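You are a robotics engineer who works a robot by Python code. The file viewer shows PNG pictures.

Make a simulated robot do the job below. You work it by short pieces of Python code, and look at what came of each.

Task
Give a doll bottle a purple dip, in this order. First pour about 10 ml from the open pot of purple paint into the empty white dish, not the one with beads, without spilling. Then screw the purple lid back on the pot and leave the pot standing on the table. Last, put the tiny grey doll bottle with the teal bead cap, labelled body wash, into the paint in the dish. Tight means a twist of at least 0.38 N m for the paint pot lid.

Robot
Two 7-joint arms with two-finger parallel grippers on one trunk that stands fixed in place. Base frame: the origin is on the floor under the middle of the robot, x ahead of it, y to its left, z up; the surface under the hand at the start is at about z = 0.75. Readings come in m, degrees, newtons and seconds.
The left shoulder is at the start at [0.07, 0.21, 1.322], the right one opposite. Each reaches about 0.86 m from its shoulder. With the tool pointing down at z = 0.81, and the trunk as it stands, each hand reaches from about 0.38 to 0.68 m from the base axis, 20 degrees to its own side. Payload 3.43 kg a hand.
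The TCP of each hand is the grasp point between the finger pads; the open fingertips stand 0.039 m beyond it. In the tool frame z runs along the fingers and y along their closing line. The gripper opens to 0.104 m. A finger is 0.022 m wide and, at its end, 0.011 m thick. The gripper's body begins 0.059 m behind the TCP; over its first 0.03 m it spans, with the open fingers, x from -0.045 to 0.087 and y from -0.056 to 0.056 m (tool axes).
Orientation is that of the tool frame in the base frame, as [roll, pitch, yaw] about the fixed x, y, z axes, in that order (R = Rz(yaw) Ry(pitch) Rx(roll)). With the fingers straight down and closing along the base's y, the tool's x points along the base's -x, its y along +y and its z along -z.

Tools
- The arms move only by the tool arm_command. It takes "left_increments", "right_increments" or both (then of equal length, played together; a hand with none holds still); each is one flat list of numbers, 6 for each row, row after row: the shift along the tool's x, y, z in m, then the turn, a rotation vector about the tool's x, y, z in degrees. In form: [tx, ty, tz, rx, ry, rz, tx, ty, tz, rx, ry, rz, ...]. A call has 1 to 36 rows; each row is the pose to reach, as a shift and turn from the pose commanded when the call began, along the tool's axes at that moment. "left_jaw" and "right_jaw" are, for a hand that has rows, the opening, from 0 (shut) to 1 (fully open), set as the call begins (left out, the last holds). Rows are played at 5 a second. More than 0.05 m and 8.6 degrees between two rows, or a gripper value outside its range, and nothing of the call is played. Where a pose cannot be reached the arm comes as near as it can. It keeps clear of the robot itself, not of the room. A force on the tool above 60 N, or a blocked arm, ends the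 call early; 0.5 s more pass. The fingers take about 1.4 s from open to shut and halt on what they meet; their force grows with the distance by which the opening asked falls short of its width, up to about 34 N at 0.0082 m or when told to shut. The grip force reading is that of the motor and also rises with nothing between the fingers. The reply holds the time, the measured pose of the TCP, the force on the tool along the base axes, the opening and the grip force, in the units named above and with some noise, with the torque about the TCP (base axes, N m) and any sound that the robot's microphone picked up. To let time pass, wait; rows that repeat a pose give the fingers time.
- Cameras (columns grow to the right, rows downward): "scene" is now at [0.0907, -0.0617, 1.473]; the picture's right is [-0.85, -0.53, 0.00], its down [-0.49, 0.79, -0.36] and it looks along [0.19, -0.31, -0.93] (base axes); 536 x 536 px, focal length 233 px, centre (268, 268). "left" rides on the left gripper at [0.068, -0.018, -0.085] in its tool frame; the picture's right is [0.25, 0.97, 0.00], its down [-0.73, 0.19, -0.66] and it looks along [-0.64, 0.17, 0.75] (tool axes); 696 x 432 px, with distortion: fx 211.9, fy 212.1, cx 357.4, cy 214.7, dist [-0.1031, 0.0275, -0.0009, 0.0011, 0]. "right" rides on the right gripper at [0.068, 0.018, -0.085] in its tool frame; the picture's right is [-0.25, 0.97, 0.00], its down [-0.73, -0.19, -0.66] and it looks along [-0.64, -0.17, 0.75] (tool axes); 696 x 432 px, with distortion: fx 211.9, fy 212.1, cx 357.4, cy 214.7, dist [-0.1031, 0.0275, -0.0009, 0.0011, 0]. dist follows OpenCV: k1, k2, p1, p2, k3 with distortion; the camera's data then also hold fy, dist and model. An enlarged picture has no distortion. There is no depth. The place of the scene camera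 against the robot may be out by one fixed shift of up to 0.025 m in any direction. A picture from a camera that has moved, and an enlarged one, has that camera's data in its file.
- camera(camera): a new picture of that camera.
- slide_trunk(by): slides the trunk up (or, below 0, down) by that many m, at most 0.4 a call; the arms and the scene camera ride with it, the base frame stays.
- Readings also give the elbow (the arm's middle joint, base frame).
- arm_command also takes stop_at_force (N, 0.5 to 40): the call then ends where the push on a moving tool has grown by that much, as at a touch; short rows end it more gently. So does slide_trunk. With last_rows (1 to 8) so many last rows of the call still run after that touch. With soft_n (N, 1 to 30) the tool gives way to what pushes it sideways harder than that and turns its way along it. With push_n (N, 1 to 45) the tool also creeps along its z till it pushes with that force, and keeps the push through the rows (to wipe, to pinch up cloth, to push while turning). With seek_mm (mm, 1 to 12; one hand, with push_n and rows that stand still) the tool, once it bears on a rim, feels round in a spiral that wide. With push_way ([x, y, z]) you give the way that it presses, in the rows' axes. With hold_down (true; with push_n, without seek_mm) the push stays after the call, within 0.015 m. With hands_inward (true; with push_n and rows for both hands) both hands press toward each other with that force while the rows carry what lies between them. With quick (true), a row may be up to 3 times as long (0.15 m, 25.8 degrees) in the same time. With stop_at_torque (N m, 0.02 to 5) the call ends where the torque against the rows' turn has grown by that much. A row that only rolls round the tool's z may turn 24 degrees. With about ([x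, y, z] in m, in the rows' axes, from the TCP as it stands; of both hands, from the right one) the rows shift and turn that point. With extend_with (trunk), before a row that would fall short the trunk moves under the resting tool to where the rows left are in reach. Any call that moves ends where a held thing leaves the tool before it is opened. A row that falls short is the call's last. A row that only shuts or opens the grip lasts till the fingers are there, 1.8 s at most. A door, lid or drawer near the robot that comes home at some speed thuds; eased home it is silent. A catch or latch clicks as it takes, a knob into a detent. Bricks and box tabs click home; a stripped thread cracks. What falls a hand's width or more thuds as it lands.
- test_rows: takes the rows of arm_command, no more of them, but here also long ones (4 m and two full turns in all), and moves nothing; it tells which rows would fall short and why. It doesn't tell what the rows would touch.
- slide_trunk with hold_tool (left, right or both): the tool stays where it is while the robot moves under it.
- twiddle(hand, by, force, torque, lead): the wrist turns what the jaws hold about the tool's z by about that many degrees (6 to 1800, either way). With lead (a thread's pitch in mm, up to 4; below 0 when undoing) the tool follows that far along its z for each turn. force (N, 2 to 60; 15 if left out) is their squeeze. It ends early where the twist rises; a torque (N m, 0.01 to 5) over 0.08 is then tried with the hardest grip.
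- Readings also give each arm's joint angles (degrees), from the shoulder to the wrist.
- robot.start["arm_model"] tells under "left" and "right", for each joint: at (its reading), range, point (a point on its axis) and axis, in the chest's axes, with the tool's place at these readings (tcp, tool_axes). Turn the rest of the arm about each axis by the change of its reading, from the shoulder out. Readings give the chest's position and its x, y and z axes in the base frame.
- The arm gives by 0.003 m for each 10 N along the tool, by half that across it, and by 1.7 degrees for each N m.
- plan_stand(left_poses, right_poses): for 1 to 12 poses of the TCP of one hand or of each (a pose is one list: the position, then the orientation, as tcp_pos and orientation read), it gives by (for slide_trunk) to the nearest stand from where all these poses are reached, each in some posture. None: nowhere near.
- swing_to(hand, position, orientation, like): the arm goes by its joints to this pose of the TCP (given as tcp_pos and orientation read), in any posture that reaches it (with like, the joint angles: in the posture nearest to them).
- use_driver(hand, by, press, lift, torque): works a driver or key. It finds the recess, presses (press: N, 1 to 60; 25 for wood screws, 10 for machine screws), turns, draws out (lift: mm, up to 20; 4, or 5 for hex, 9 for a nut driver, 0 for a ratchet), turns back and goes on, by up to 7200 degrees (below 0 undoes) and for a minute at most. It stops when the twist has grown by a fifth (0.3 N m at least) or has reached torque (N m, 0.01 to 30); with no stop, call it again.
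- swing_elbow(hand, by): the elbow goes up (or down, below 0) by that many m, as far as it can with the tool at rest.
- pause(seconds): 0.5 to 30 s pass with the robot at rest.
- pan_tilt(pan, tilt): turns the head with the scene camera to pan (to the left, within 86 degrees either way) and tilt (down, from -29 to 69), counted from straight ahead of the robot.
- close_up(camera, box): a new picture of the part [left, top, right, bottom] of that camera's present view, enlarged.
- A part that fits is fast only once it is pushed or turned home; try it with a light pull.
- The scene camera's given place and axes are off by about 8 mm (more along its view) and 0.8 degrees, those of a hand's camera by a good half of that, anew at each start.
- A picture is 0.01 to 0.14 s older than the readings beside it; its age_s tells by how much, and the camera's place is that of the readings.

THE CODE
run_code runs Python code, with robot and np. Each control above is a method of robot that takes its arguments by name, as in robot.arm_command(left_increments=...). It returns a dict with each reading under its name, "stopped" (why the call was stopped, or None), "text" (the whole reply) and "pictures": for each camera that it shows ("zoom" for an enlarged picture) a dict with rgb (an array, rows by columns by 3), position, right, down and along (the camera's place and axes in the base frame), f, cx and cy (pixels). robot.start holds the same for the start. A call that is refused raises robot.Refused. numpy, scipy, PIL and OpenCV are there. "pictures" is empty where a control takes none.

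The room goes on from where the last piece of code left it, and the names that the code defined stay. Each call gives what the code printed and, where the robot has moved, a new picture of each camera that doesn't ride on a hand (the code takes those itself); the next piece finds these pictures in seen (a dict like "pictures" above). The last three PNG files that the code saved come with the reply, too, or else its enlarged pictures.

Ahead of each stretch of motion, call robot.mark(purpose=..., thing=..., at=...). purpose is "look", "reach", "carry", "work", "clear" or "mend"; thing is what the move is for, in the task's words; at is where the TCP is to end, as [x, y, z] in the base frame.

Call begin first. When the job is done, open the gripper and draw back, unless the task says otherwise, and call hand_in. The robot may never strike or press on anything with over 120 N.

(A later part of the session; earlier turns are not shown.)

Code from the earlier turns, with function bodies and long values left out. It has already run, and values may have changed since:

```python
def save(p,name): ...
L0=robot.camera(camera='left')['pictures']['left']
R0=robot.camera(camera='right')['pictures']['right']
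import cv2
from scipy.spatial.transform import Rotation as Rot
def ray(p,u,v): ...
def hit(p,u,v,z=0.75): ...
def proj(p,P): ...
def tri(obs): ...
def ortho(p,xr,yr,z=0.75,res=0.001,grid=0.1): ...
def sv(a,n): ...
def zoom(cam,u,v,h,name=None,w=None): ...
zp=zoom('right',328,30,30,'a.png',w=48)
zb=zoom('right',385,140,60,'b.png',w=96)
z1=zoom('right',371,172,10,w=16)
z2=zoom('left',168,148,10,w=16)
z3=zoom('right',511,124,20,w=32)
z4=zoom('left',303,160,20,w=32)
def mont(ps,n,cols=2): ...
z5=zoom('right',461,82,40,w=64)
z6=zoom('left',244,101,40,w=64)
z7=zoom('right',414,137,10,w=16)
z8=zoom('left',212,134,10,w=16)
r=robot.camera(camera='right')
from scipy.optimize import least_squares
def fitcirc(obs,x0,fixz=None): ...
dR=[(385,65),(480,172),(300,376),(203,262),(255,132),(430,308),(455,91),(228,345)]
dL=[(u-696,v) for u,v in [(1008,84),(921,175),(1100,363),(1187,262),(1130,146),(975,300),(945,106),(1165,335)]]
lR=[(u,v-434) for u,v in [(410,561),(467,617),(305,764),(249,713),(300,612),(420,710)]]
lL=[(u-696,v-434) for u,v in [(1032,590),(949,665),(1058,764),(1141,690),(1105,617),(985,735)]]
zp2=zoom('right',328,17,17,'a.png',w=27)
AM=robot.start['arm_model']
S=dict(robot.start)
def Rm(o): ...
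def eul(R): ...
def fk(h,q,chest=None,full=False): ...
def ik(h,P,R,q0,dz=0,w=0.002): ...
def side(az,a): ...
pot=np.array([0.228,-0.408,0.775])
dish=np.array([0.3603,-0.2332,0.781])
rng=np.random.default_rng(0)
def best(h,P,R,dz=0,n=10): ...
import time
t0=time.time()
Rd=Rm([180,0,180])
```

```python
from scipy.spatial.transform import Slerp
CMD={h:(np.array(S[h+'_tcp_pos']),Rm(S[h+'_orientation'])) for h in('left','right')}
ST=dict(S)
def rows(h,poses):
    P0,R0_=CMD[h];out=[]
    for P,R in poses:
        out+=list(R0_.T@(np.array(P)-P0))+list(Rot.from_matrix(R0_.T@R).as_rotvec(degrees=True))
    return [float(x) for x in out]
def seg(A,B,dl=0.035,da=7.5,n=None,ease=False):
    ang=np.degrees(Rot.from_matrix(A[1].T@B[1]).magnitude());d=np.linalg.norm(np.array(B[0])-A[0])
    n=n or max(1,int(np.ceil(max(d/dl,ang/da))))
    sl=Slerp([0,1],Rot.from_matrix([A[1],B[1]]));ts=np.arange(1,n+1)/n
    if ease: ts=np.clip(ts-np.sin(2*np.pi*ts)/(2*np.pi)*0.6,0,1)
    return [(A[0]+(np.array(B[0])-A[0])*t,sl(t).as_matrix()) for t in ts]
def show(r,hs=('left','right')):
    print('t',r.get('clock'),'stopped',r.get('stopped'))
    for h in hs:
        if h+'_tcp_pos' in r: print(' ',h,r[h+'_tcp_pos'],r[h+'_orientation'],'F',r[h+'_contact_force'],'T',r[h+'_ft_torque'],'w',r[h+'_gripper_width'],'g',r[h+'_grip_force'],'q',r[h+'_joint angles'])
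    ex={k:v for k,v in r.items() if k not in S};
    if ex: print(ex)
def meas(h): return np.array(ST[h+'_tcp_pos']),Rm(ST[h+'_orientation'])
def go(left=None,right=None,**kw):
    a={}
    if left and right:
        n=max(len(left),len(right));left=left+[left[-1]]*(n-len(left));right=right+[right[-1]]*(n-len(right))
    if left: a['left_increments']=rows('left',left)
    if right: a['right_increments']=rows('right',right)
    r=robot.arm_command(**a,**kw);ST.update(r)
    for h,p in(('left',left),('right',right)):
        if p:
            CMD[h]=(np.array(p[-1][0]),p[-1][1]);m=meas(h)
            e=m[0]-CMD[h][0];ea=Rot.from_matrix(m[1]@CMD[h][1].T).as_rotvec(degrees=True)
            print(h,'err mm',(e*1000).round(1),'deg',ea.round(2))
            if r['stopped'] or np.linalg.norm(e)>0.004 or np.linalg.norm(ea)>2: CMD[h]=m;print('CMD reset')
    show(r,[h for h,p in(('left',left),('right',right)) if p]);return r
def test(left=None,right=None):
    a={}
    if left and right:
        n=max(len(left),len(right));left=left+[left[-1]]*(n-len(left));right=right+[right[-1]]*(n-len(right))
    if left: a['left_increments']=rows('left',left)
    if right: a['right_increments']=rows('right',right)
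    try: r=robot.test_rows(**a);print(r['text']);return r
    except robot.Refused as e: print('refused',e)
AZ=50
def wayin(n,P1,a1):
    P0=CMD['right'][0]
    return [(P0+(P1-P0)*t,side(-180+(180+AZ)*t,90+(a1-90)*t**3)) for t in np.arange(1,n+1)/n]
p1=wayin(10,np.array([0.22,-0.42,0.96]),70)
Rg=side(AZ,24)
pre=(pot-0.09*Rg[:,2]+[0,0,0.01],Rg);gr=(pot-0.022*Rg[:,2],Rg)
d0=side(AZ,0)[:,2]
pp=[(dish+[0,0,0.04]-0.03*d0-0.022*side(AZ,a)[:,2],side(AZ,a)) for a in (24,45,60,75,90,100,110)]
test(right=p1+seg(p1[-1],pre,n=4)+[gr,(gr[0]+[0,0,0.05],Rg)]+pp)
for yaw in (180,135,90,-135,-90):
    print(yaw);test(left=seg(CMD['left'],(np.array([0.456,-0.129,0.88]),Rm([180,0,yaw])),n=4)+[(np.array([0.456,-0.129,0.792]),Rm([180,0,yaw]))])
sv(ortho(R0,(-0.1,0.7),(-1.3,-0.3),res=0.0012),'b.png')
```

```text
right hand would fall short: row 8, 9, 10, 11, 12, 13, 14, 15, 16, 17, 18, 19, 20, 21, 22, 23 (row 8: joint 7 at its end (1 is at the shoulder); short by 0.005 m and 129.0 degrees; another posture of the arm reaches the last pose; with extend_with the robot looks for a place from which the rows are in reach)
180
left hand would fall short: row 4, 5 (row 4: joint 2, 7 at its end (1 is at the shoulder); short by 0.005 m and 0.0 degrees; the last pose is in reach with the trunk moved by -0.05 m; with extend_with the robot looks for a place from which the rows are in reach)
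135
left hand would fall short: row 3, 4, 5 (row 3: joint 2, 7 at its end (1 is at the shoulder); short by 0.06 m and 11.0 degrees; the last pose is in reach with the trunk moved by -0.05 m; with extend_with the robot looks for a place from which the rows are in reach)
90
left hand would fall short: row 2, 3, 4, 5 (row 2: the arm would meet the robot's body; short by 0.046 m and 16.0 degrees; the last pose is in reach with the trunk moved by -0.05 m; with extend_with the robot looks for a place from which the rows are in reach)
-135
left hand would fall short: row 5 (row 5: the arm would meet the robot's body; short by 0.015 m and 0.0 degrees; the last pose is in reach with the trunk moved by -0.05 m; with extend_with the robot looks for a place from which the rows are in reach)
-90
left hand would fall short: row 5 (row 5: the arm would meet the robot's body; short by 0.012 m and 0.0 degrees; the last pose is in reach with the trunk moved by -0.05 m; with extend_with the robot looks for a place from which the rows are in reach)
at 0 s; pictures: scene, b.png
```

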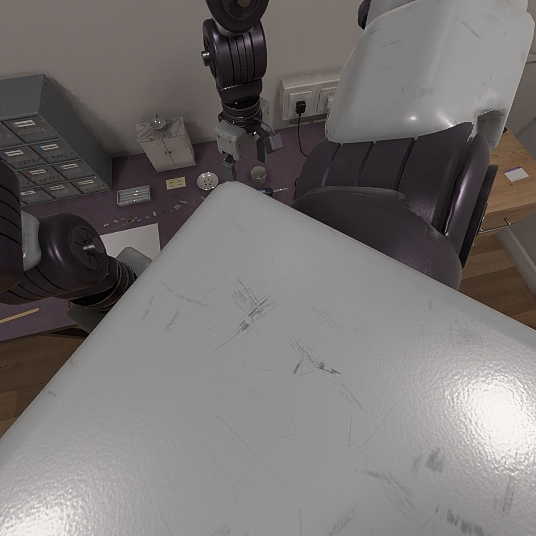

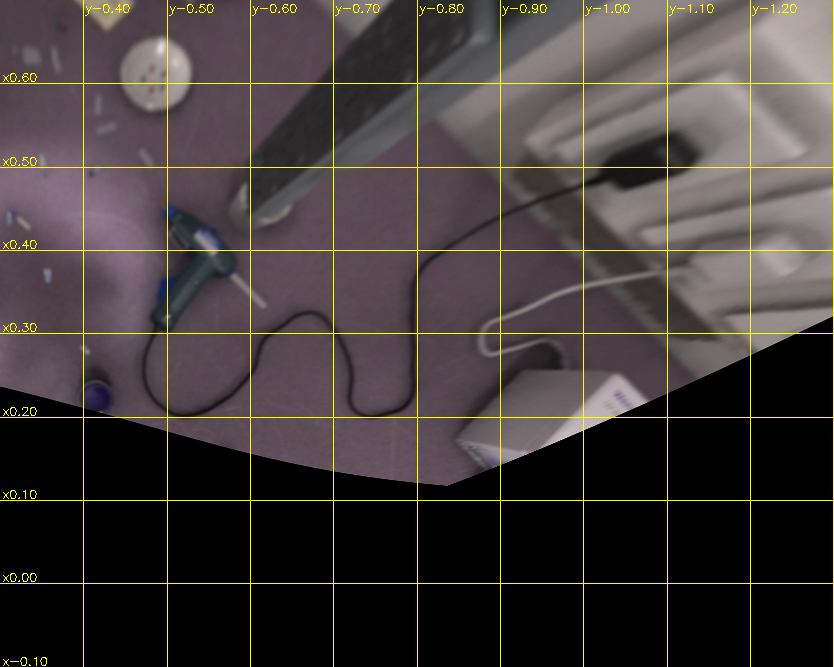

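```python
def rows(h,poses):
    P0,R0_=CMD[h];out=[];prev=np.zeros(3)
    for P,R in poses:
        v=Rot.from_matrix(R0_.T@R).as_rotvec(degrees=True);n=np.linalg.norm(v)
        if n>1e-6:
            v2=v*(n-360)/n
            if np.linalg.norm(v2-prev)<np.linalg.norm(v-prev): v=v2
        prev=v
        out+=list(R0_.T@(np.array(P)-P0))+list(v)
    return [float(x) for x in out]
for AZ in (25,35,50):
    p1=wayin(10,np.array([0.22,-0.42,0.96]),70)
    Rg=side(AZ,24)
    pre=(pot-0.09*Rg[:,2]+[0,0,0.01],Rg);gr=(pot-0.022*Rg[:,2],Rg)
    d0=side(AZ,0)[:,2]
    pp=[(dish+[0,0,0.04]-0.03*d0-0.022*side(AZ,a)[:,2],side(AZ,a)) for a in (24,45,60,75,90,100,110)]
    path=p1+seg(p1[-1],pre,n=4)+[gr,(gr[0]+[0,0,0.05],Rg)]+pp
    print(AZ);test(right=path)
    q=np.array(S['right_joint angles'])
    for P,R in path:
        q,e=ik('right',P,R,q,-0.06)
        if AZ==35: print(q.round(),round(e,1),fk('right',q,full=True)[2][3].round(2))
```

```text
25
every row is in reach
35
every row is in reach
[-17. 117.  10. 134. -66.  13. 121.] 0.0 [ 0.15 -0.52  1.47]
[-15. 115.   8. 135. -67.  11. 100.] 0.0 [ 0.14 -0.53  1.46]
[-14. 112.   6. 137. -69.   8.  78.] 0.0 [ 0.13 -0.54  1.45]
[-13. 110.   4. 139. -70.   5.  57.] 0.0 [ 0.13 -0.54  1.44]
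[-11. 108.   2. 142. -72.   1.  37.] 0.0 [ 0.12 -0.55  1.42]
[-17. 128. -20. 143. -39.  -8.  11.] 0.0 [ 0.16 -0.5   1.51]
[-31. 146. -39. 143.   0. -14. -21.] 5.7 [ 0.24 -0.43  1.55]
[-26. 137. -45. 143.   0. -16. -51.] 9.0 [ 0.19 -0.47  1.53]
[-13. 128. -55. 143.   0. -16. -83.] 3.1 [ 0.13 -0.5   1.51]
[  -8.  124.  -66.  139.    7.   -7. -112.] 0.0 [ 0.11 -0.52  1.5 ]
[  -5.  115.  -83.  131.   25.    1. -125.] 0.0 [ 0.08 -0.54  1.44]
[  -6.  104.  -94.  120.   43.   13. -129.] 0.0 [ 0.07 -0.56  1.38]
[ -10.   91.  -99.  103.   62.   23. -124.] 0.0 [ 0.06 -0.56  1.3 ]
[ -18.   75.  -94.   79.   82.   30. -110.] 0.0 [ 0.03 -0.55  1.21]
[  -9.   72.  -94.   82.   69.   27. -116.] 0.0 [ 0.05 -0.54  1.19]
[  -9.   81.  -95.   94.   68.   27. -120.] 0.0 [ 0.05 -0.55  1.24]
[   9.   72.  -91.  116.   44.    2. -140.] 0.0 [ 0.09 -0.54  1.18]
[  20.   78.  -88.  129.   17.  -25. -131.] 0.0 [ 0.11 -0.55  1.22]
[  36.   76.  -85.  133.  -19.  -39. -106.] 0.0 [ 0.14 -0.55  1.23]
[ 55.  64. -89. 132. -60. -38. -70.] 0.0 [ 0.22 -0.52  1.22]
[ 66.  51. -94. 126. -80. -26. -52.] 0.0 [ 0.29 -0.47  1.22]
[  73.   43. -102.  120.  -83.  -16.  -48.] 0.0 [ 0.33 -0.43  1.23]
[  78.   35. -111.  111.  -83.   -5.  -48.] 0.0 [ 0.37 -0.39  1.25]
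50
every row is in reach
at 0 s; pictures: scene
```

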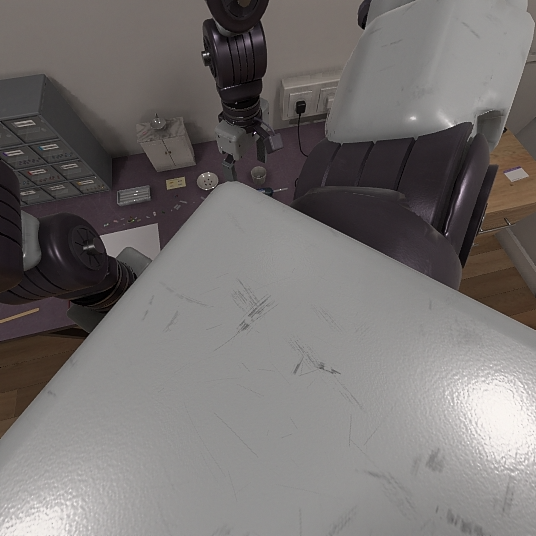

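```python
AZ=40
P1=np.array([0.20,-0.44,0.94])
p1=wayin(29,P1,65)
test(right=p1)
robot.mark(purpose='reach',thing='open pot of purple paint',at=list(map(float,P1)))
r=go(right=p1)
R1=robot.camera(camera='right')['pictures']['right'];save(R1,'a.png');R1pose=meas('right')
print({k:v for k,v in R1.items() if k!='rgb'});print(r['chest position'])
u,v=proj(R1,pot);zp3=zoom('right',u,v,30,'b.png',w=48)
```

```text
every row is in reach
right err mm [-1.   0.6  0.6] deg [-0.34 -0.02 -0.23]
t 7.2 stopped None
  right [0.199, -0.4394, 0.9406] [179.7, -24.8, 39.9] F [-1.0, -0.6, 0.0] T [0.0, 0.0, 0.0] w 0.1039 g 0.1 q [5.8, 109.0, -84.1, 127.3, 8.7, -3.1, -128.1]
{"right joints allow a turn about the tool's z of": [300.0, -40.0]}
{'position': array([ 0.2295, -0.4353,  1.0474]), 'right': array([ 0.4463, -0.889 , -0.1016]), 'down': array([-0.8427, -0.4558,  0.2866]), 'along': array([-0.3011, -0.0422, -0.9527]), 'f': 211.9, 'cx': 357.4, 'cy': 214.7, 'fy': 212.1, 'dist': array([-0.1031,  0.0275, -0.0009,  0.0011,  0.    ]), 'model': 'radial', 'age_s': 0.103}
[0.0027, -0.003, 1.3209]
at 7 s; pictures: scene, a.png, b.png
```

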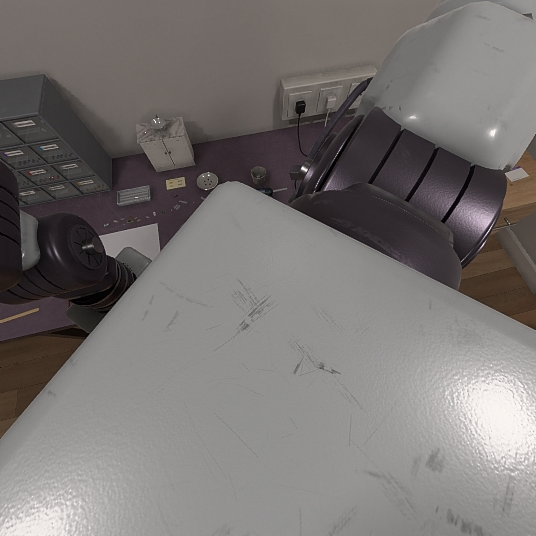

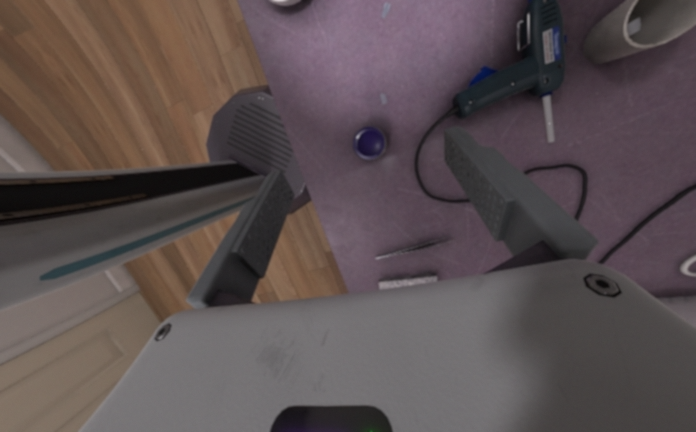

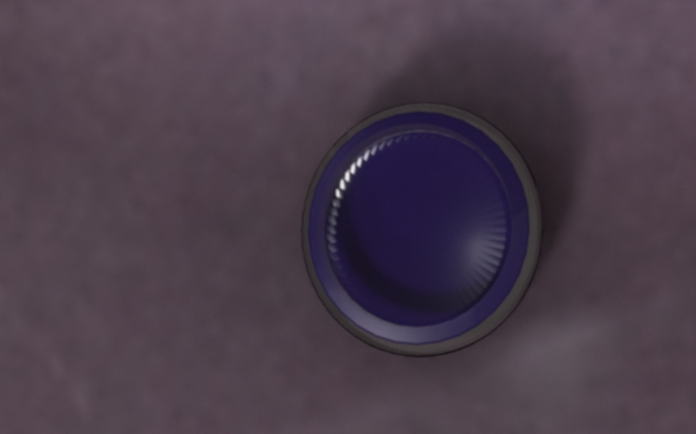

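```python
sv(ortho(R1,(-0.15,0.45),(-0.85,-0.2),res=0.0008),'a.png')
zk=zoom('right',412,265,40,'b.png',w=64)
inn0=[(260,70),(412,90),(340,197),(280,150),(395,25),(275,10)]
inn1=[(326,230),(510,222),(420,128),(415,326),(352,160),(484,295)]
print(fitcirc([(zp,inn0),(zp3,inn1)],[0.227,-0.41,0.79,0.015]))
for z in (0.78,0.79,0.8,0.81): print(z,fitcirc([(zp3,inn1)],[0.227,-0.41,z,0.015],z),fitcirc([(zp3,[(301,230),(543,226),(425,102),(418,356)])],[0.227,-0.41,z,0.015],z))
```

```text
(array([ 0.2271, -0.4151,  0.7687,  0.0169]), np.float64(0.0035557763004552645))
0.78 (array([ 0.2324, -0.4189,  0.7801,  0.016 ]), np.float64(0.00012355751889388229)) (array([ 0.2323, -0.4196,  0.78  ,  0.0208]), np.float64(5.48387029537555e-05))
0.79 (array([ 0.2323, -0.4195,  0.79  ,  0.0154]), np.float64(0.00011893681878242801)) (array([ 0.2322, -0.4202,  0.876 ,  0.02  ]), np.float64(5.278789129728561e-05))
0.8 (array([ 0.2322, -0.4201, -0.1271,  0.0148]), np.float64(0.00011431611872760707)) (array([ 0.2321, -0.4208,  0.8002,  0.0193]), np.float64(5.07370797790923e-05))
0.81 (array([ 0.2321, -0.4207,  0.8109,  0.0142]), np.float64(0.00010969541870958949)) (array([ 0.2319, -0.4214,  0.8139,  0.0185]), np.float64(4.8686268173980805e-05))
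at 7 s; pictures: a.png, b.png
```

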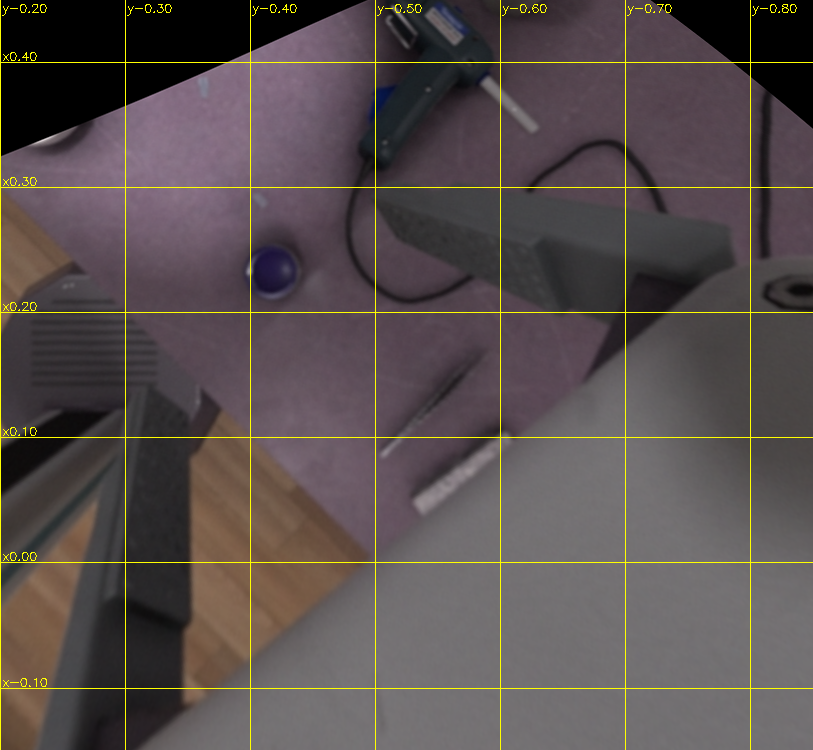

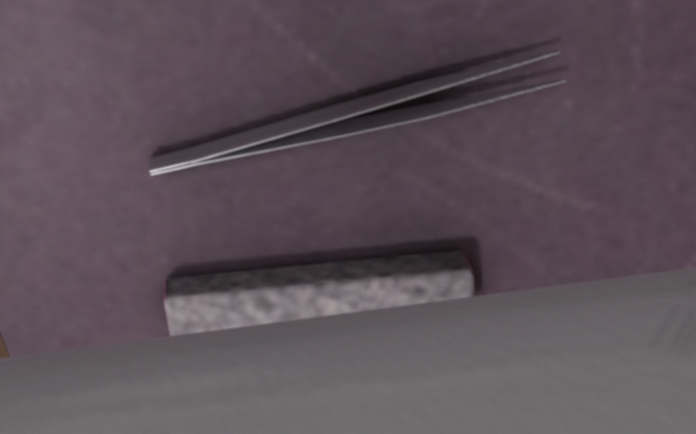

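```python
def tiles(cam,vmax=300):
    out=[]
    for v in range(0,vmax,100):
        for u in range(0,696-100,135):
            out.append(robot.close_up(camera=cam,box=[u,v,min(u+168,696),v+105])['pictures']['zoom'])
    return out
def ortho_t(ts,xr,yr,z=0.752,res=0.0004):
    xs=np.arange(xr[1],xr[0],-res);ys=np.arange(yr[1],yr[0],-res)
    X,Y=np.meshgrid(xs,ys,indexing='ij');P=np.stack([X,Y,np.full_like(X,z)],-1)
    im=np.zeros(X.shape+(3,),np.uint8);bestm=np.zeros(X.shape)
    for p in ts:
        uv=proj(p,P).astype(np.float32);H,W=p['rgb'].shape[:2]
        m=np.minimum(np.minimum(uv[...,0],W-1-uv[...,0]),np.minimum(uv[...,1],H-1-uv[...,1]))
        if p.get('dist') is not None: m=np.minimum(m,0.5)
        k=m>bestm
        if k.any():
            i=cv2.remap(np.asarray(p['rgb']).astype(np.uint8),uv[...,0],uv[...,1],cv2.INTER_LINEAR);im[k]=i[k];bestm[k]=m[k]
    return im
t0=time.time();T1=tiles('right');TL0=tiles('left');print(time.time()-t0)
sv(ortho_t(T1+[R1],(0.05,0.48),(-0.68,-0.2),res=0.0005),'a.png')
for p,(P,R) in((R0,(np.array(S['right_tcp_pos']),Rm(S['right_orientation']))),(R1,R1pose),(L0,(np.array(S['left_tcp_pos']),Rm(S['left_orientation'])))):
    print(R.T@(p['position']-P),R.T@p['right'],R.T@p['along'])
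f1=zoom('right',270,190,30,w=48);f2=zoom('right',470,150,30,w=48);f3=zoom('left',265,160,30,w=48);f4=zoom('left',450,200,30,w=48)
mont([f1,f2,f3,f4],'b.png')
```

```text
13.011102676391602
[ 0.0665  0.0199 -0.0862] [-0.2519  0.9677  0.0014] [-0.6346 -0.1663  0.7548]
[ 0.0684  0.0169 -0.0859] [-0.2495  0.9683  0.0017] [-0.6339 -0.1647  0.7557]
[ 0.0654 -0.0177 -0.084 ] [0.2524 0.9676 0.0017] [-0.6372  0.1649  0.7528]
b.png tile 696 434
at 7 s; pictures: a.png, b.png
```

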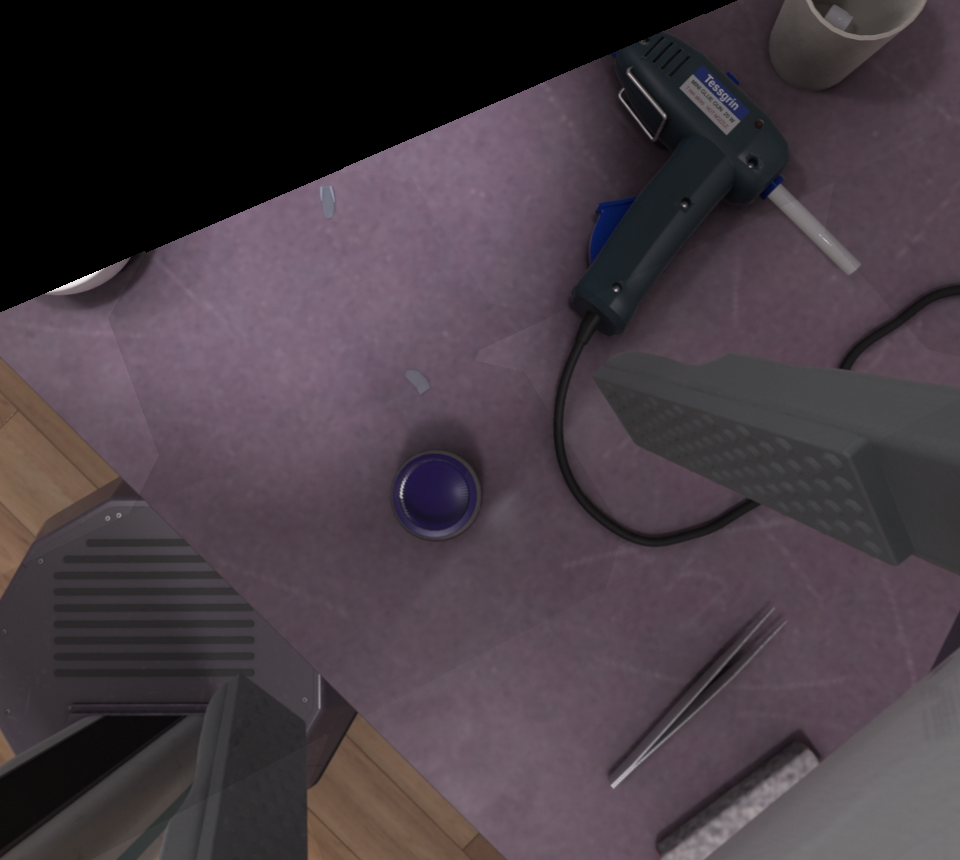

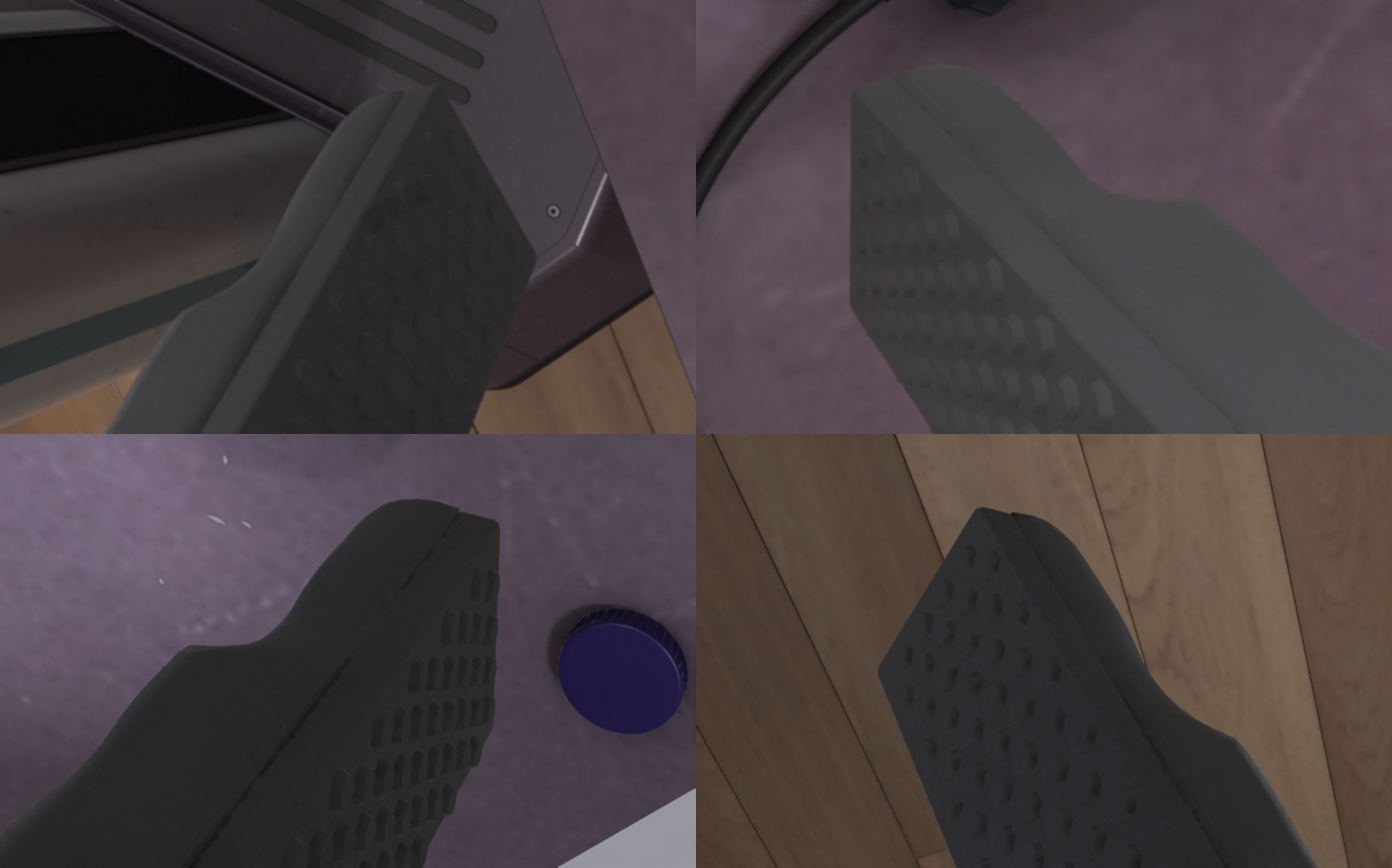

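```python
pot=np.array([0.230,-0.415,0.775])
AZ=22
Rp=side(AZ,28);pre=(pot-0.095*Rp[:,2]+[0,0,0.012],Rp)
p2=seg(CMD['right'],pre,dl=0.025,da=6)
Rg=side(AZ,22)
test(right=p2+[(pot-0.022*Rg[:,2],Rg)])
robot.mark(purpose='reach',thing='open pot of purple paint',at=list(map(float,pre[0])))
r=go(right=p2,right_jaw=0.65)
R2=robot.camera(camera='right')['pictures']['right'];save(R2,'a.png');R2pose=meas('right')
P,R=R2pose;print(R.T@(R2['position']-P));print(r['chest position'])
u,v=proj(R2,pot);zp4=zoom('right',u,v,45,'b.png',w=72)
T2=tiles('right')
sv(ortho_t(T2+[R2],(0.05,0.48),(-0.68,-0.2),res=0.0005),'c.png')
```

```text
every row is in reach
right err mm [-1.7  2.2  2.5] deg [-0.17 -0.07  0.05]
t 9.2 stopped None
  right [0.1505, -0.4442, 0.8341] [179.6, -62.0, 22.4] F [0.3, 0.1, -0.5] T [0.0, -0.03, -0.01] w 0.068 g 0.1 q [-15.1, 68.3, -102.0, 80.0, 83.7, 13.8, -112.3]
{"right joints allow a turn about the tool's z of": [290.0, -60.0]}
[ 0.0684  0.0164 -0.0842]
[0.0022, -0.0029, 1.3212]
at 9 s; pictures: scene, a.png, b.png, c.png
```

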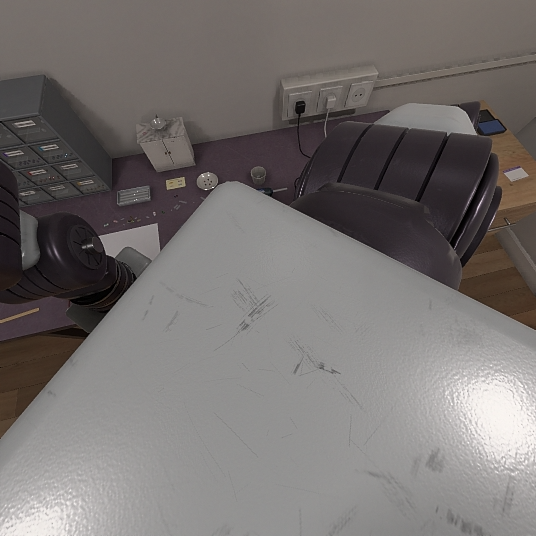

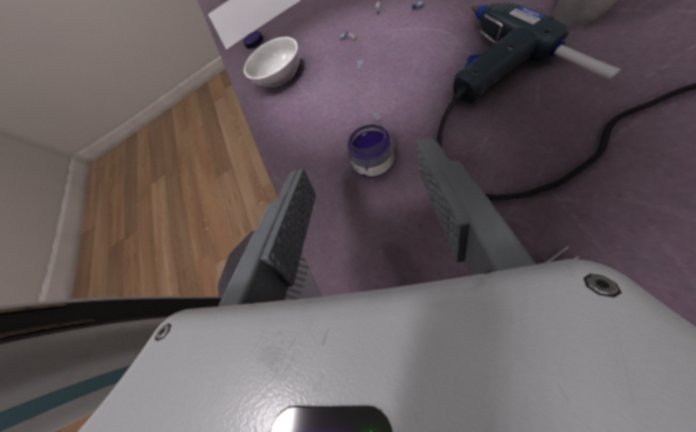

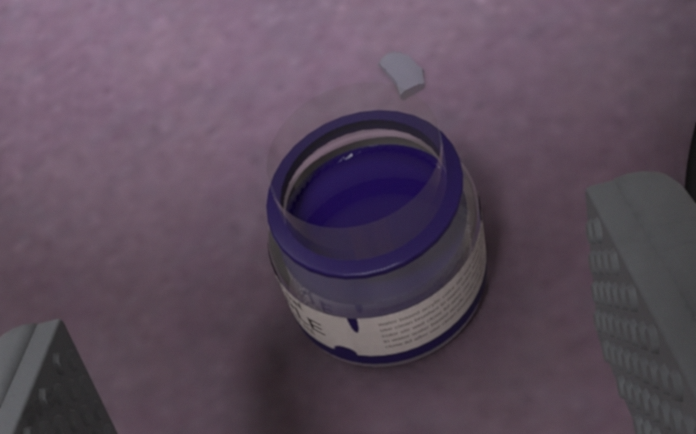

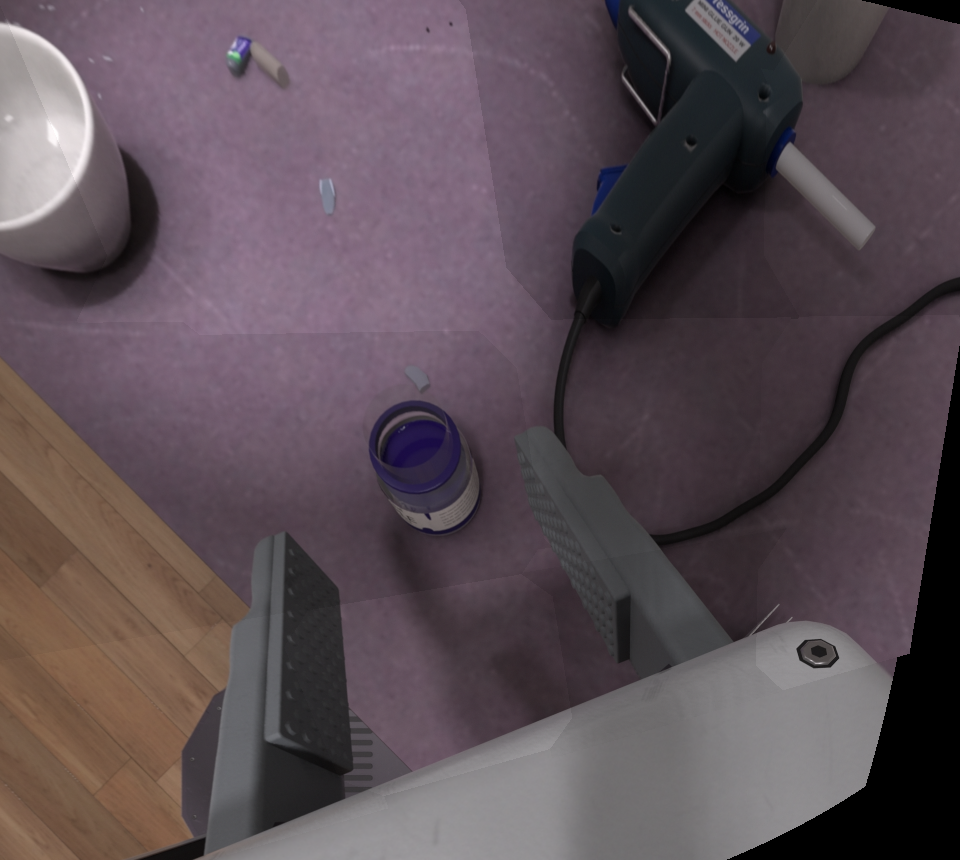

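```python
VIEWS={'R0':('right',[zp,zb,z1,z3,z5,z7,R0]),'L0':('left',TL0+[L0]),'R1':('right',T1+[R1]),'R2':('right',T2+[R2])}
XR=(0.12,0.62);YR=(-0.66,-0.02);RES=0.0005;ZT=0.752
def prep(ts):
    im=ortho_t(ts[:-1],XR,YR,ZT,RES).astype(np.float32)
    b=cv2.GaussianBlur(im,(0,0),1.5)+1
    m=((b[...,0]/b[...,1]>1.09)&(b[...,2]/b[...,1]>1.04)&(b[...,2]/b[...,0]<1.25)&(b[...,1]>30)).astype(np.uint8)
    m=cv2.morphologyEx(m,cv2.MORPH_CLOSE,np.ones((7,7)));m=cv2.erode(m,np.ones((7,7))).astype(np.float32)
    g=np.log(im.mean(2)+5)
    bl=lambda s: cv2.GaussianBlur(g*m,(0,0),s)/(cv2.GaussianBlur(m,(0,0),s)+1e-3)
    return np.clip(bl(1.2)-bl(5),-0.04,0.04)*m,m
PRE={k:prep(v[1]) for k,v in VIEWS.items()}
def match(a,b,h=28,s=36,thr=0.55):
    A,ma=PRE[a];B,mb=PRE[b];out=[]
    for i in range(h+s,A.shape[0]-h-s,40):
        for j in range(h+s,A.shape[1]-h-s,40):
            if ma[i-h:i+h,j-h:j+h].mean()<0.9 or mb[i-h:i+h,j-h:j+h].mean()<0.7: continue
            c=cv2.matchTemplate(B[i-h-s:i+h+s,j-h-s:j+h+s],A[i-h:i+h,j-h:j+h],cv2.TM_CCOEFF_NORMED)
            _,mx,_,(x,y)=cv2.minMaxLoc(c)
            if mx<thr or min(x,y)<1 or max(x,y)>2*s-1: continue
            dx=0.5*(c[y,x-1]-c[y,x+1])/(c[y,x-1]-2*mx+c[y,x+1]);dy=0.5*(c[y-1,x]-c[y+1,x])/(c[y-1,x]-2*mx+c[y+1,x])
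            w=lambda i,j:np.array([XR[1]-i*RES,YR[1]-j*RES,ZT])
            out.append((w(i,j),w(i+y+dy-s,j+x+dx-s)))
    return np.array(out)
import itertools
MT={}
for a,b in itertools.combinations(VIEWS,2):
    MT[a,b]=m=match(a,b)
    print(a,b,len(m),(np.median(m[:,1]-m[:,0],0)*1000,np.std(m[:,1]-m[:,0],0)*1000) if len(m) else '')
f5=zoom('right',300,190,30,w=48);f6=zoom('right',430,160,30,w=48)
mont([f5,f6],'b.png')
zp5=zoom('right',371,148,33,w=52)
im=np.asarray(zp5['rgb']).astype(np.float32);sv(cv2.resize(np.clip((im-20)*2.2,0,255).astype(np.uint8),None,fx=2,fy=2,interpolation=cv2.INTER_CUBIC),'c.png')
```

```text
R0 L0 132 (array([3.5734, 0.5001, 0.    ]), array([1.0072, 0.9276, 0.    ]))
R0 R1 46 (array([ 8.9634, -7.8587,  0.    ]), array([0.5463, 0.4213, 0.    ]))
R0 R2 109 (array([11.9219, -8.6007,  0.    ]), array([3.1619, 1.185 , 0.    ]))
L0 R1 60 (array([ 4.6763, -9.5782,  0.    ]), array([1.2294, 0.4128, 0.    ]))
L0 R2 120 (array([ 6.9052, -9.1156,  0.    ]), array([2.2248, 1.1282, 0.    ]))
R1 R2 98 (array([ 1.0147, -0.109 ,  0.    ]), array([0.8738, 0.9647, 0.    ]))
b.png tile 696 434
at 9 s; pictures: b.png, c.png
```

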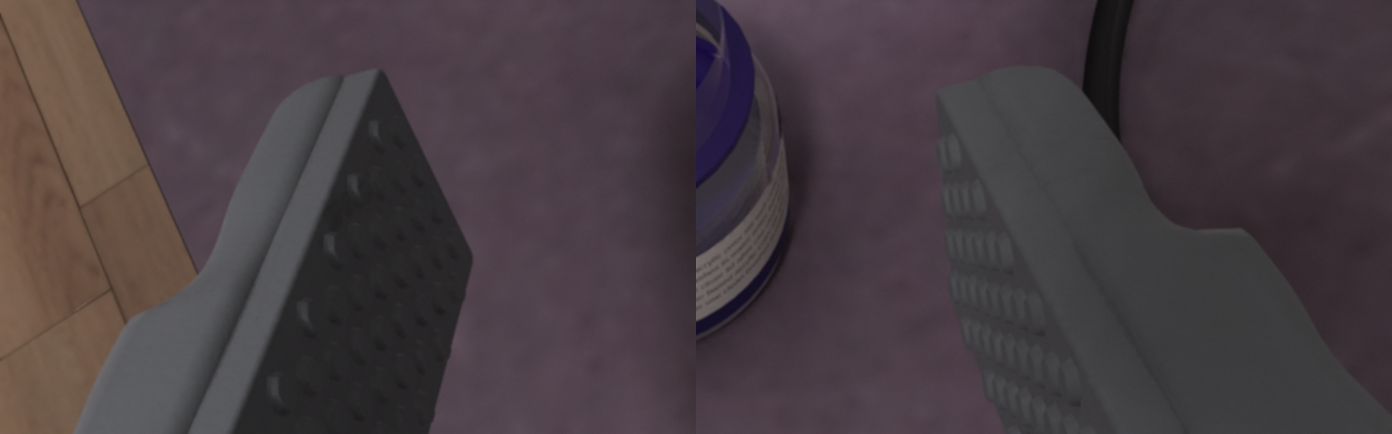

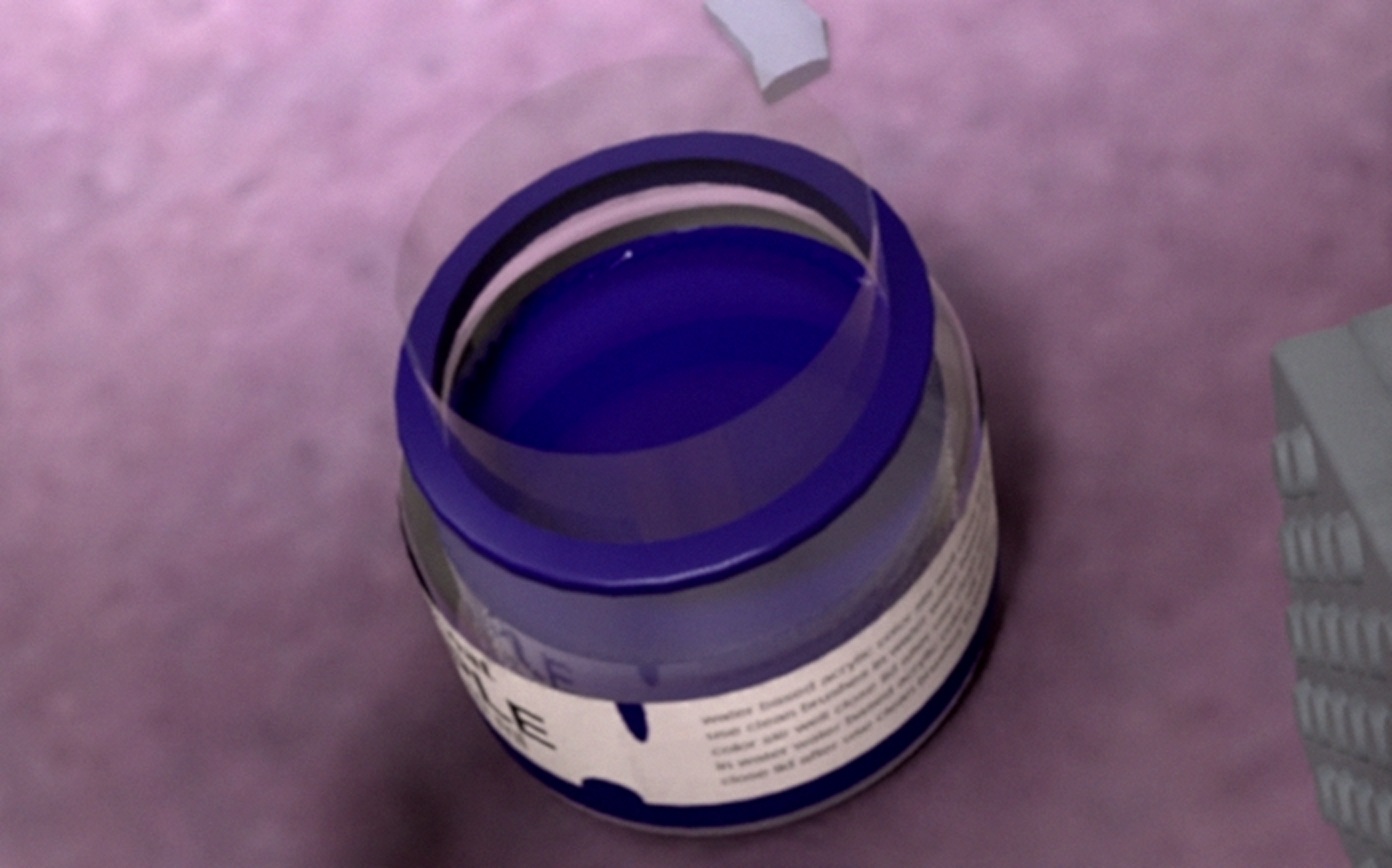

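```python
def Rc(p): 
    M=np.stack([p['right'],p['down'],p['along']],1);U,_,V=np.linalg.svd(M);return U@V
def nom(h):
    s=1 if h=='right' else -1
    al=np.array([-0.6352,-0.1655*s,0.7544]);al/=np.linalg.norm(al);ri=np.array([al[1],-al[0],0]);ri/=np.linalg.norm(ri)
    return np.array([0.068,0.0178*s,-0.085]),np.stack([ri,np.cross(al,ri),al],1)
CAL={'right':np.zeros(6),'left':np.zeros(6)}
def cor(p,h,c=None):
    c=CAL[h] if c is None else c
    R=Rc(p);q=dict(p);q['position']=p['position']+R@c[:3];R2_=R@Rot.from_rotvec(c[3:]).as_matrix()
    q['right'],q['down'],q['along']=R2_.T;return q
def intool(p,h,c=None):
    q=dict(p);t,R=nom(h);q['position']=t;q['right'],q['down'],q['along']=R.T;return cor(q,h,c)
def tcp_cam(p,h):
    t,R=nom(h);Rt=Rc(p)@R.T;return p['position']-Rt@t,Rt
FING=[('right',f1,440,86,[0.011,-0.052,0.039]),('right',f1,538,260,[-0.011,-0.052,0.039]),('right',f2,853-696,89,[0.011,0.052,0.039]),('right',f2,849-696,304,[-0.011,0.052,0.039]),
('left',f3,500,521-434,[0.011,-0.052,0.039]),('left',f4,977-696,506-434,[0.011,0.052,0.039]),('left',f4,877-696,673-434,[-0.011,0.052,0.039])]
for h,p,u,v,P in FING: print(h,hit(intool(p,h),u,v,0.039),P)
def solve(wf=1.0,sp=0.0007):
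    names=list(VIEWS)
    def res(x):
        C={'right':x[:6],'left':x[6:12]};zt=x[12];out=[];cams={}
        for i,k in enumerate(names):
            h,ts=VIEWS[k];p=ts[-1];q=cor(p,h,C[h]);e=x[13+6*i:19+6*i]
            cams[k]=(p['position'],q['position']+e[:3],Rot.from_rotvec(e[3:]).as_matrix()@Rc(q)@Rc(p).T)
            out+=list(e[:3]/sp)+list(e[3:]/sp)
        def tf(k,W):
            o,o2,D=cams[k];d=(W-o)@D.T;return o2+d*((zt-o2[2])/d[:,2:3])
        for (a,b),m in MT.items():
            if len(m): out+=list(((tf(a,m[:,0])-tf(b,m[:,1]))[:,:2]/0.0004).ravel())
        for h,p,u,v,P in FING: out+=list((hit(intool(p,h,C[h]),u,v,P[2])-P)[:2]/0.0007*wf)
        for h in C: out+=list(C[h][:3]/0.005)+list(C[h][3:]/0.008)
        return np.array(out)
    x0=np.zeros(13+6*len(names));x0[12]=0.752
    s=least_squares(res,x0,loss='soft_l1',x_scale=0.001)
    print('R',s.x[:3]*1000,np.degrees(s.x[3:6]),'L',s.x[6:9]*1000,np.degrees(s.x[9:12]),'zt',s.x[12],'med',np.median(np.abs(s.fun)))
    print((s.x[13:].reshape(-1,6)*1000).round(1))
    return s.x
x=solve(0);x=solve(1)
CAL={'right':x[:6],'left':x[6:12]};ZTAB=x[12]
for h,p,u,v,P in FING: print(h,hit(intool(p,h),u,v,0.039),P)
def hity(p,u,v,y,ax=1):
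    d=ray(p,u,v);o=p['position'];return o+d*(y-o[ax])/d[ax]
for p,u,v,xx in((f5,381,67,0.011),(f5,474,257,-0.011),(f6,936-696,89,0.011)): print(hity(intool(p,'right'),u,v,xx,0))
```

```text
right [ 0.0143 -0.0485  0.039 ] [0.011, -0.052, 0.039]
right [-0.0071 -0.0484  0.039 ] [-0.011, -0.052, 0.039]
right [0.0149 0.0566 0.039 ] [0.011, 0.052, 0.039]
right [-0.006   0.0566  0.039 ] [-0.011, 0.052, 0.039]
left [ 0.0107 -0.048   0.039 ] [0.011, -0.052, 0.039]
left [0.0099 0.0573 0.039 ] [0.011, 0.052, 0.039]
left [-0.0117  0.0575  0.039 ] [-0.011, 0.052, 0.039]
R [-1.8726  2.2447  2.7464] [-0.0591 -0.5391  0.0386] L [-6.9655 -3.1442 -2.4422] [ 0.1033  0.0807 -0.2797] zt 0.7536878571862354 med 0.11848798380093006
[[ 0.3  0.1 -0.5  0.2 -0.2  0.3]
 [-0.  -0.1 -0.  -0.   0.   0. ]
 [-0.   0.   0.1  1.1  0.2 -0.2]
 [-0.2  0.   0.4 -0.2  0.  -0.2]]
R [-1.507   3.0868  3.8855] [-0.0442 -0.5444  0.0916] L [-4.6141 -1.2785 -0.8856] [ 0.1186  0.0467 -0.2245] zt 0.7504973582388118 med 0.12433241007976659
[[-0.   0.1 -0.1  0.1 -0.1  0.1]
 [-0.6 -0.3  0.1 -0.   0.1  0. ]
 [ 1.4  0.5  0.   1.6  0.1 -0.2]
 [-0.1 -0.2 -0.  -0.5 -0.  -0.2]]
right [ 0.0107 -0.052   0.039 ] [0.011, -0.052, 0.039]
right [-0.0105 -0.0521  0.039 ] [-0.011, -0.052, 0.039]
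right [0.0109 0.0524 0.039 ] [0.011, 0.052, 0.039]
right [-0.0099  0.0522  0.039 ] [-0.011, 0.052, 0.039]
left [ 0.0112 -0.0529  0.039 ] [0.011, -0.052, 0.039]
left [0.0109 0.0521 0.039 ] [0.011, 0.052, 0.039]
left [-0.0106  0.0523  0.039 ] [-0.011, 0.052, 0.039]
[ 0.011  -0.0344  0.0326]
[-0.011  -0.0349  0.0339]
[0.011  0.0345 0.0325]
at 9 s; pictures: none, as the robot has not moved
```

```python
cR=lambda p:cor(p,'right');cL=lambda p:cor(p,'left')
print('dish',fitcirc([(cR(z5),dR),(cL(z6),dL)],[0.358,-0.233,0.78,0.04]))
print('lid',fitcirc([(cR(z3),lR),(cL(z4),lL)],[0.455,-0.128,0.76,0.018]))
hf=lambda pts:[(u/2-0.25,v/2-0.25) for u,v in pts]
ringo1=[(308,230),(529,222),(422,111),(416,344)]
ringo2=hf([(700,131),(395,395),(935,310),(560,168),(870,185),(440,268)])
print('ring outer top',fitcirc([(cR(zp3),ringo1),(cR(zp5),ringo2)],[0.23,-0.415,0.79,0.018]))
ringi2=hf([(700,158),(432,370),(620,543),(800,473),(500,510),(888,320),(520,220),(830,195)])
s,_=fitcirc([(cR(zp3),inn1),(cR(zp),inn0),(cR(zp5),ringi2)],[0.23,-0.415,0.79,0.015]);print('ring inner',s,_)
pc=s[:2]
def onaxis(p,pts,c,x0=(0.78,0.018)):
    s=least_squares(lambda x:[np.linalg.norm(hit(p,u,v,x[0])[:2]-c)-x[1] for u,v in pts],x0);return s.x-[ZTAB,0],np.std(s.fun)
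print('lip',onaxis(cR(zp5),hf([(670,56),(590,455),(750,410),(878,235),(395,280),(480,430),(500,113),(820,120)]),pc))
print('bottom',onaxis(cR(zp5),hf([(700,837),(850,800),(960,705),(560,803)]),pc,(0.75,0.02)))
print('label top',onaxis(cR(zp5),hf([(660,703),(800,668),(930,570),(500,675),(720,205),(560,250)]),pc))
print('label bot',onaxis(cR(zp5),hf([(690,806),(850,768),(960,670),(560,777)]),pc,(0.755,0.02)))
print('paint',onaxis(cR(zp5),hf([(740,226),(850,250),(600,255),(500,335),(660,660),(800,625)]),pc))
def circ(c,z,r,n=100): a=np.linspace(0,2*np.pi,n);return np.stack([c[0]+r*np.cos(a),c[1]+r*np.sin(a),np.full(n,z)],1)
def overlay(p,curves,gain=2.0,s=2):
    im=cv2.resize(np.clip((np.asarray(p['rgb']).astype(np.float32)-10)*gain,0,255).astype(np.uint8),None,fx=s,fy=s,interpolation=cv2.INTER_CUBIC)
    for k,c in enumerate(curves):
        for u,v in proj(p,c): cv2.circle(im,(int(round((u+.5)*s-.5)),int(round((v+.5)*s-.5))),1,[(255,255,0),(0,255,0),(255,0,0),(0,255,255)][k%4],-1)
    return im
for z in (0.765,0.77,0.775): print(z,[np.linalg.norm(hit(cR(zp5),u,v,z)[:2]-pc).round(4) for u,v in hf([(740,226),(850,250),(600,255),(500,335)])])
zd=zoom('right',272,62,28,'b.png',w=45)
```

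```text
dish (array([ 0.363 , -0.2394,  0.7791,  0.0425]), np.float64(0.000457835121995365))
lid (array([ 0.4604, -0.1338,  0.7592,  0.0185]), np.float64(0.00023831572893414973))
ring outer top (array([ 0.2264, -0.4174,  0.7842,  0.0185]), np.float64(0.0002094587580362332))
ring inner [ 0.2274 -0.4167  0.7836  0.0156] 0.0006722009643029956
lip (array([0.0424, 0.0157]), np.float64(0.00032633205008761356))
bottom (array([0.004 , 0.0215]), np.float64(4.205127491565334e-05))
label top (array([0.0222, 0.0213]), np.float64(0.00024051980929574226))
label bot (array([0.008 , 0.0213]), np.float64(0.00020917685931505368))
paint (array([0.0231, 0.0184]), np.float64(0.0003418312349223615))
0.765 [np.float64(0.0259), np.float64(0.0247), np.float64(0.0263), np.float64(0.0246)]
0.77 [np.float64(0.0216), np.float64(0.0212), np.float64(0.0217), np.float64(0.0205)]
0.775 [np.float64(0.0174), np.float64(0.0181), np.float64(0.0171), np.float64(0.0167)]
at 9 s; pictures: b.png
```

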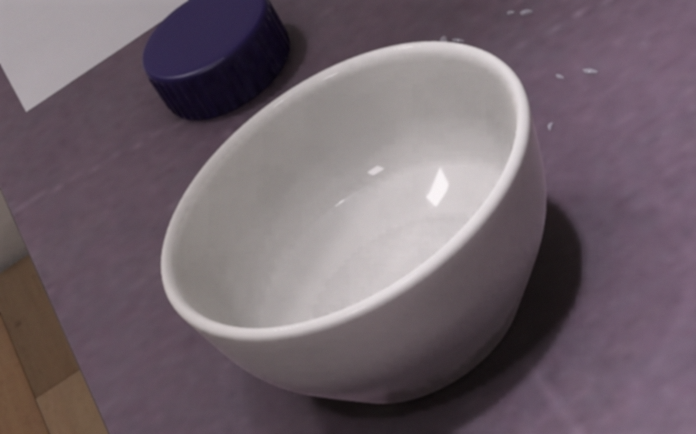

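```python
PT={'lip':hf([(670,56),(590,455),(750,410),(878,235),(395,280),(480,430),(500,113),(820,120)]),'ringo':ringo2,'ringi':ringi2,
'labtop':hf([(660,703),(800,668),(930,570),(500,675),(720,205),(560,250)]),'labbot':hf([(690,806),(850,768),(960,670),(560,777)]),'bottom':hf([(700,837),(850,800),(960,705),(560,803)]),'paint':hf([(740,226),(850,250),(600,255),(500,335),(660,660),(800,625)])}
p=cR(zp5)
for k,pts in PT.items():
    print(k,[ (fitcirc([(p,pts)],[0.23,-0.415,z,0.018],z)[0][[0,1,3]]) for z in ({'lip':0.7925,'ringo':0.783,'ringi':0.783,'labtop':0.772,'labbot':0.757,'bottom':0.752,'paint':0.773}[k],)])
for z in (0.783,):
    print('R1',fitcirc([(cR(zp3),inn1)],[0.227,-0.41,z,0.015],z),fitcirc([(cR(zp3),ringo1)],[0.227,-0.41,z,0.015],z))
    print('R0',fitcirc([(cR(zp),inn0)],[0.227,-0.41,z,0.015],z))
print('R1 outer',fitcirc([(cR(zp3),[(301,230),(543,226),(425,102),(418,356)])],[0.227,-0.41,0.772,0.015],0.772))
pc=np.array([0.2282,-0.4167])
fits={k:onaxis(p,pts,pc)[0] for k,pts in PT.items()};print(fits)
sv(overlay(p,[circ(pc,ZTAB+z,r) for z,r in fits.values()]),'a.png')
for p,pose in((R1,R1pose),(R2,R2pose)):
    a,b=tcp_cam(p,'right');print(a,eul(b),pose[0],eul(pose[1]))
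print(CMD['right'][0],eul(CMD['right'][1]))
```

```text
lip [array([ 0.2277, -0.4164,  0.0157])]
ringo [array([ 0.2273, -0.4168,  0.0186])]
ringi [array([ 0.228 , -0.4163,  0.0158])]
labtop [array([ 0.2278, -0.4162,  0.0214])]
labbot [array([ 0.2287, -0.4165,  0.0216])]
bottom [array([ 0.2291, -0.4159,  0.0218])]
paint [array([ 0.2281, -0.4172,  0.0184])]
R1 (array([ 0.2267, -0.4176,  3.5209,  0.0157]), np.float64(0.00011727210851174112)) (array([ 0.2266, -0.4177,  0.7861,  0.0187]), np.float64(1.9562789809638206e-05))
R0 (array([ 0.228 , -0.4161,  0.7812,  0.0155]), np.float64(0.00013511953551745927))
R1 outer (array([ 0.2266, -0.4176,  0.7729,  0.0212]), np.float64(6.203517341632393e-05))
{'lip': array([0.0416, 0.0158]), 'ringo': array([0.0318, 0.0186]), 'ringi': array([0.0325, 0.0158]), 'labtop': array([0.0213, 0.0214]), 'labbot': array([0.0072, 0.0215]), 'bottom': array([0.0035, 0.0218]), 'paint': array([0.0222, 0.0185])}
[ 0.1986 -0.4386  0.9416] [179.6966 -24.9331  40.0714] [ 0.199  -0.4394  0.9406] [179.7 -24.8  39.9]
[ 0.1508 -0.4425  0.8341] [179.6705 -61.9863  22.3601] [ 0.1505 -0.4442  0.8341] [179.6 -62.   22.4]
[ 0.1522 -0.4464  0.8316] [180. -62.  22.]
at 9 s; pictures: a.png
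```

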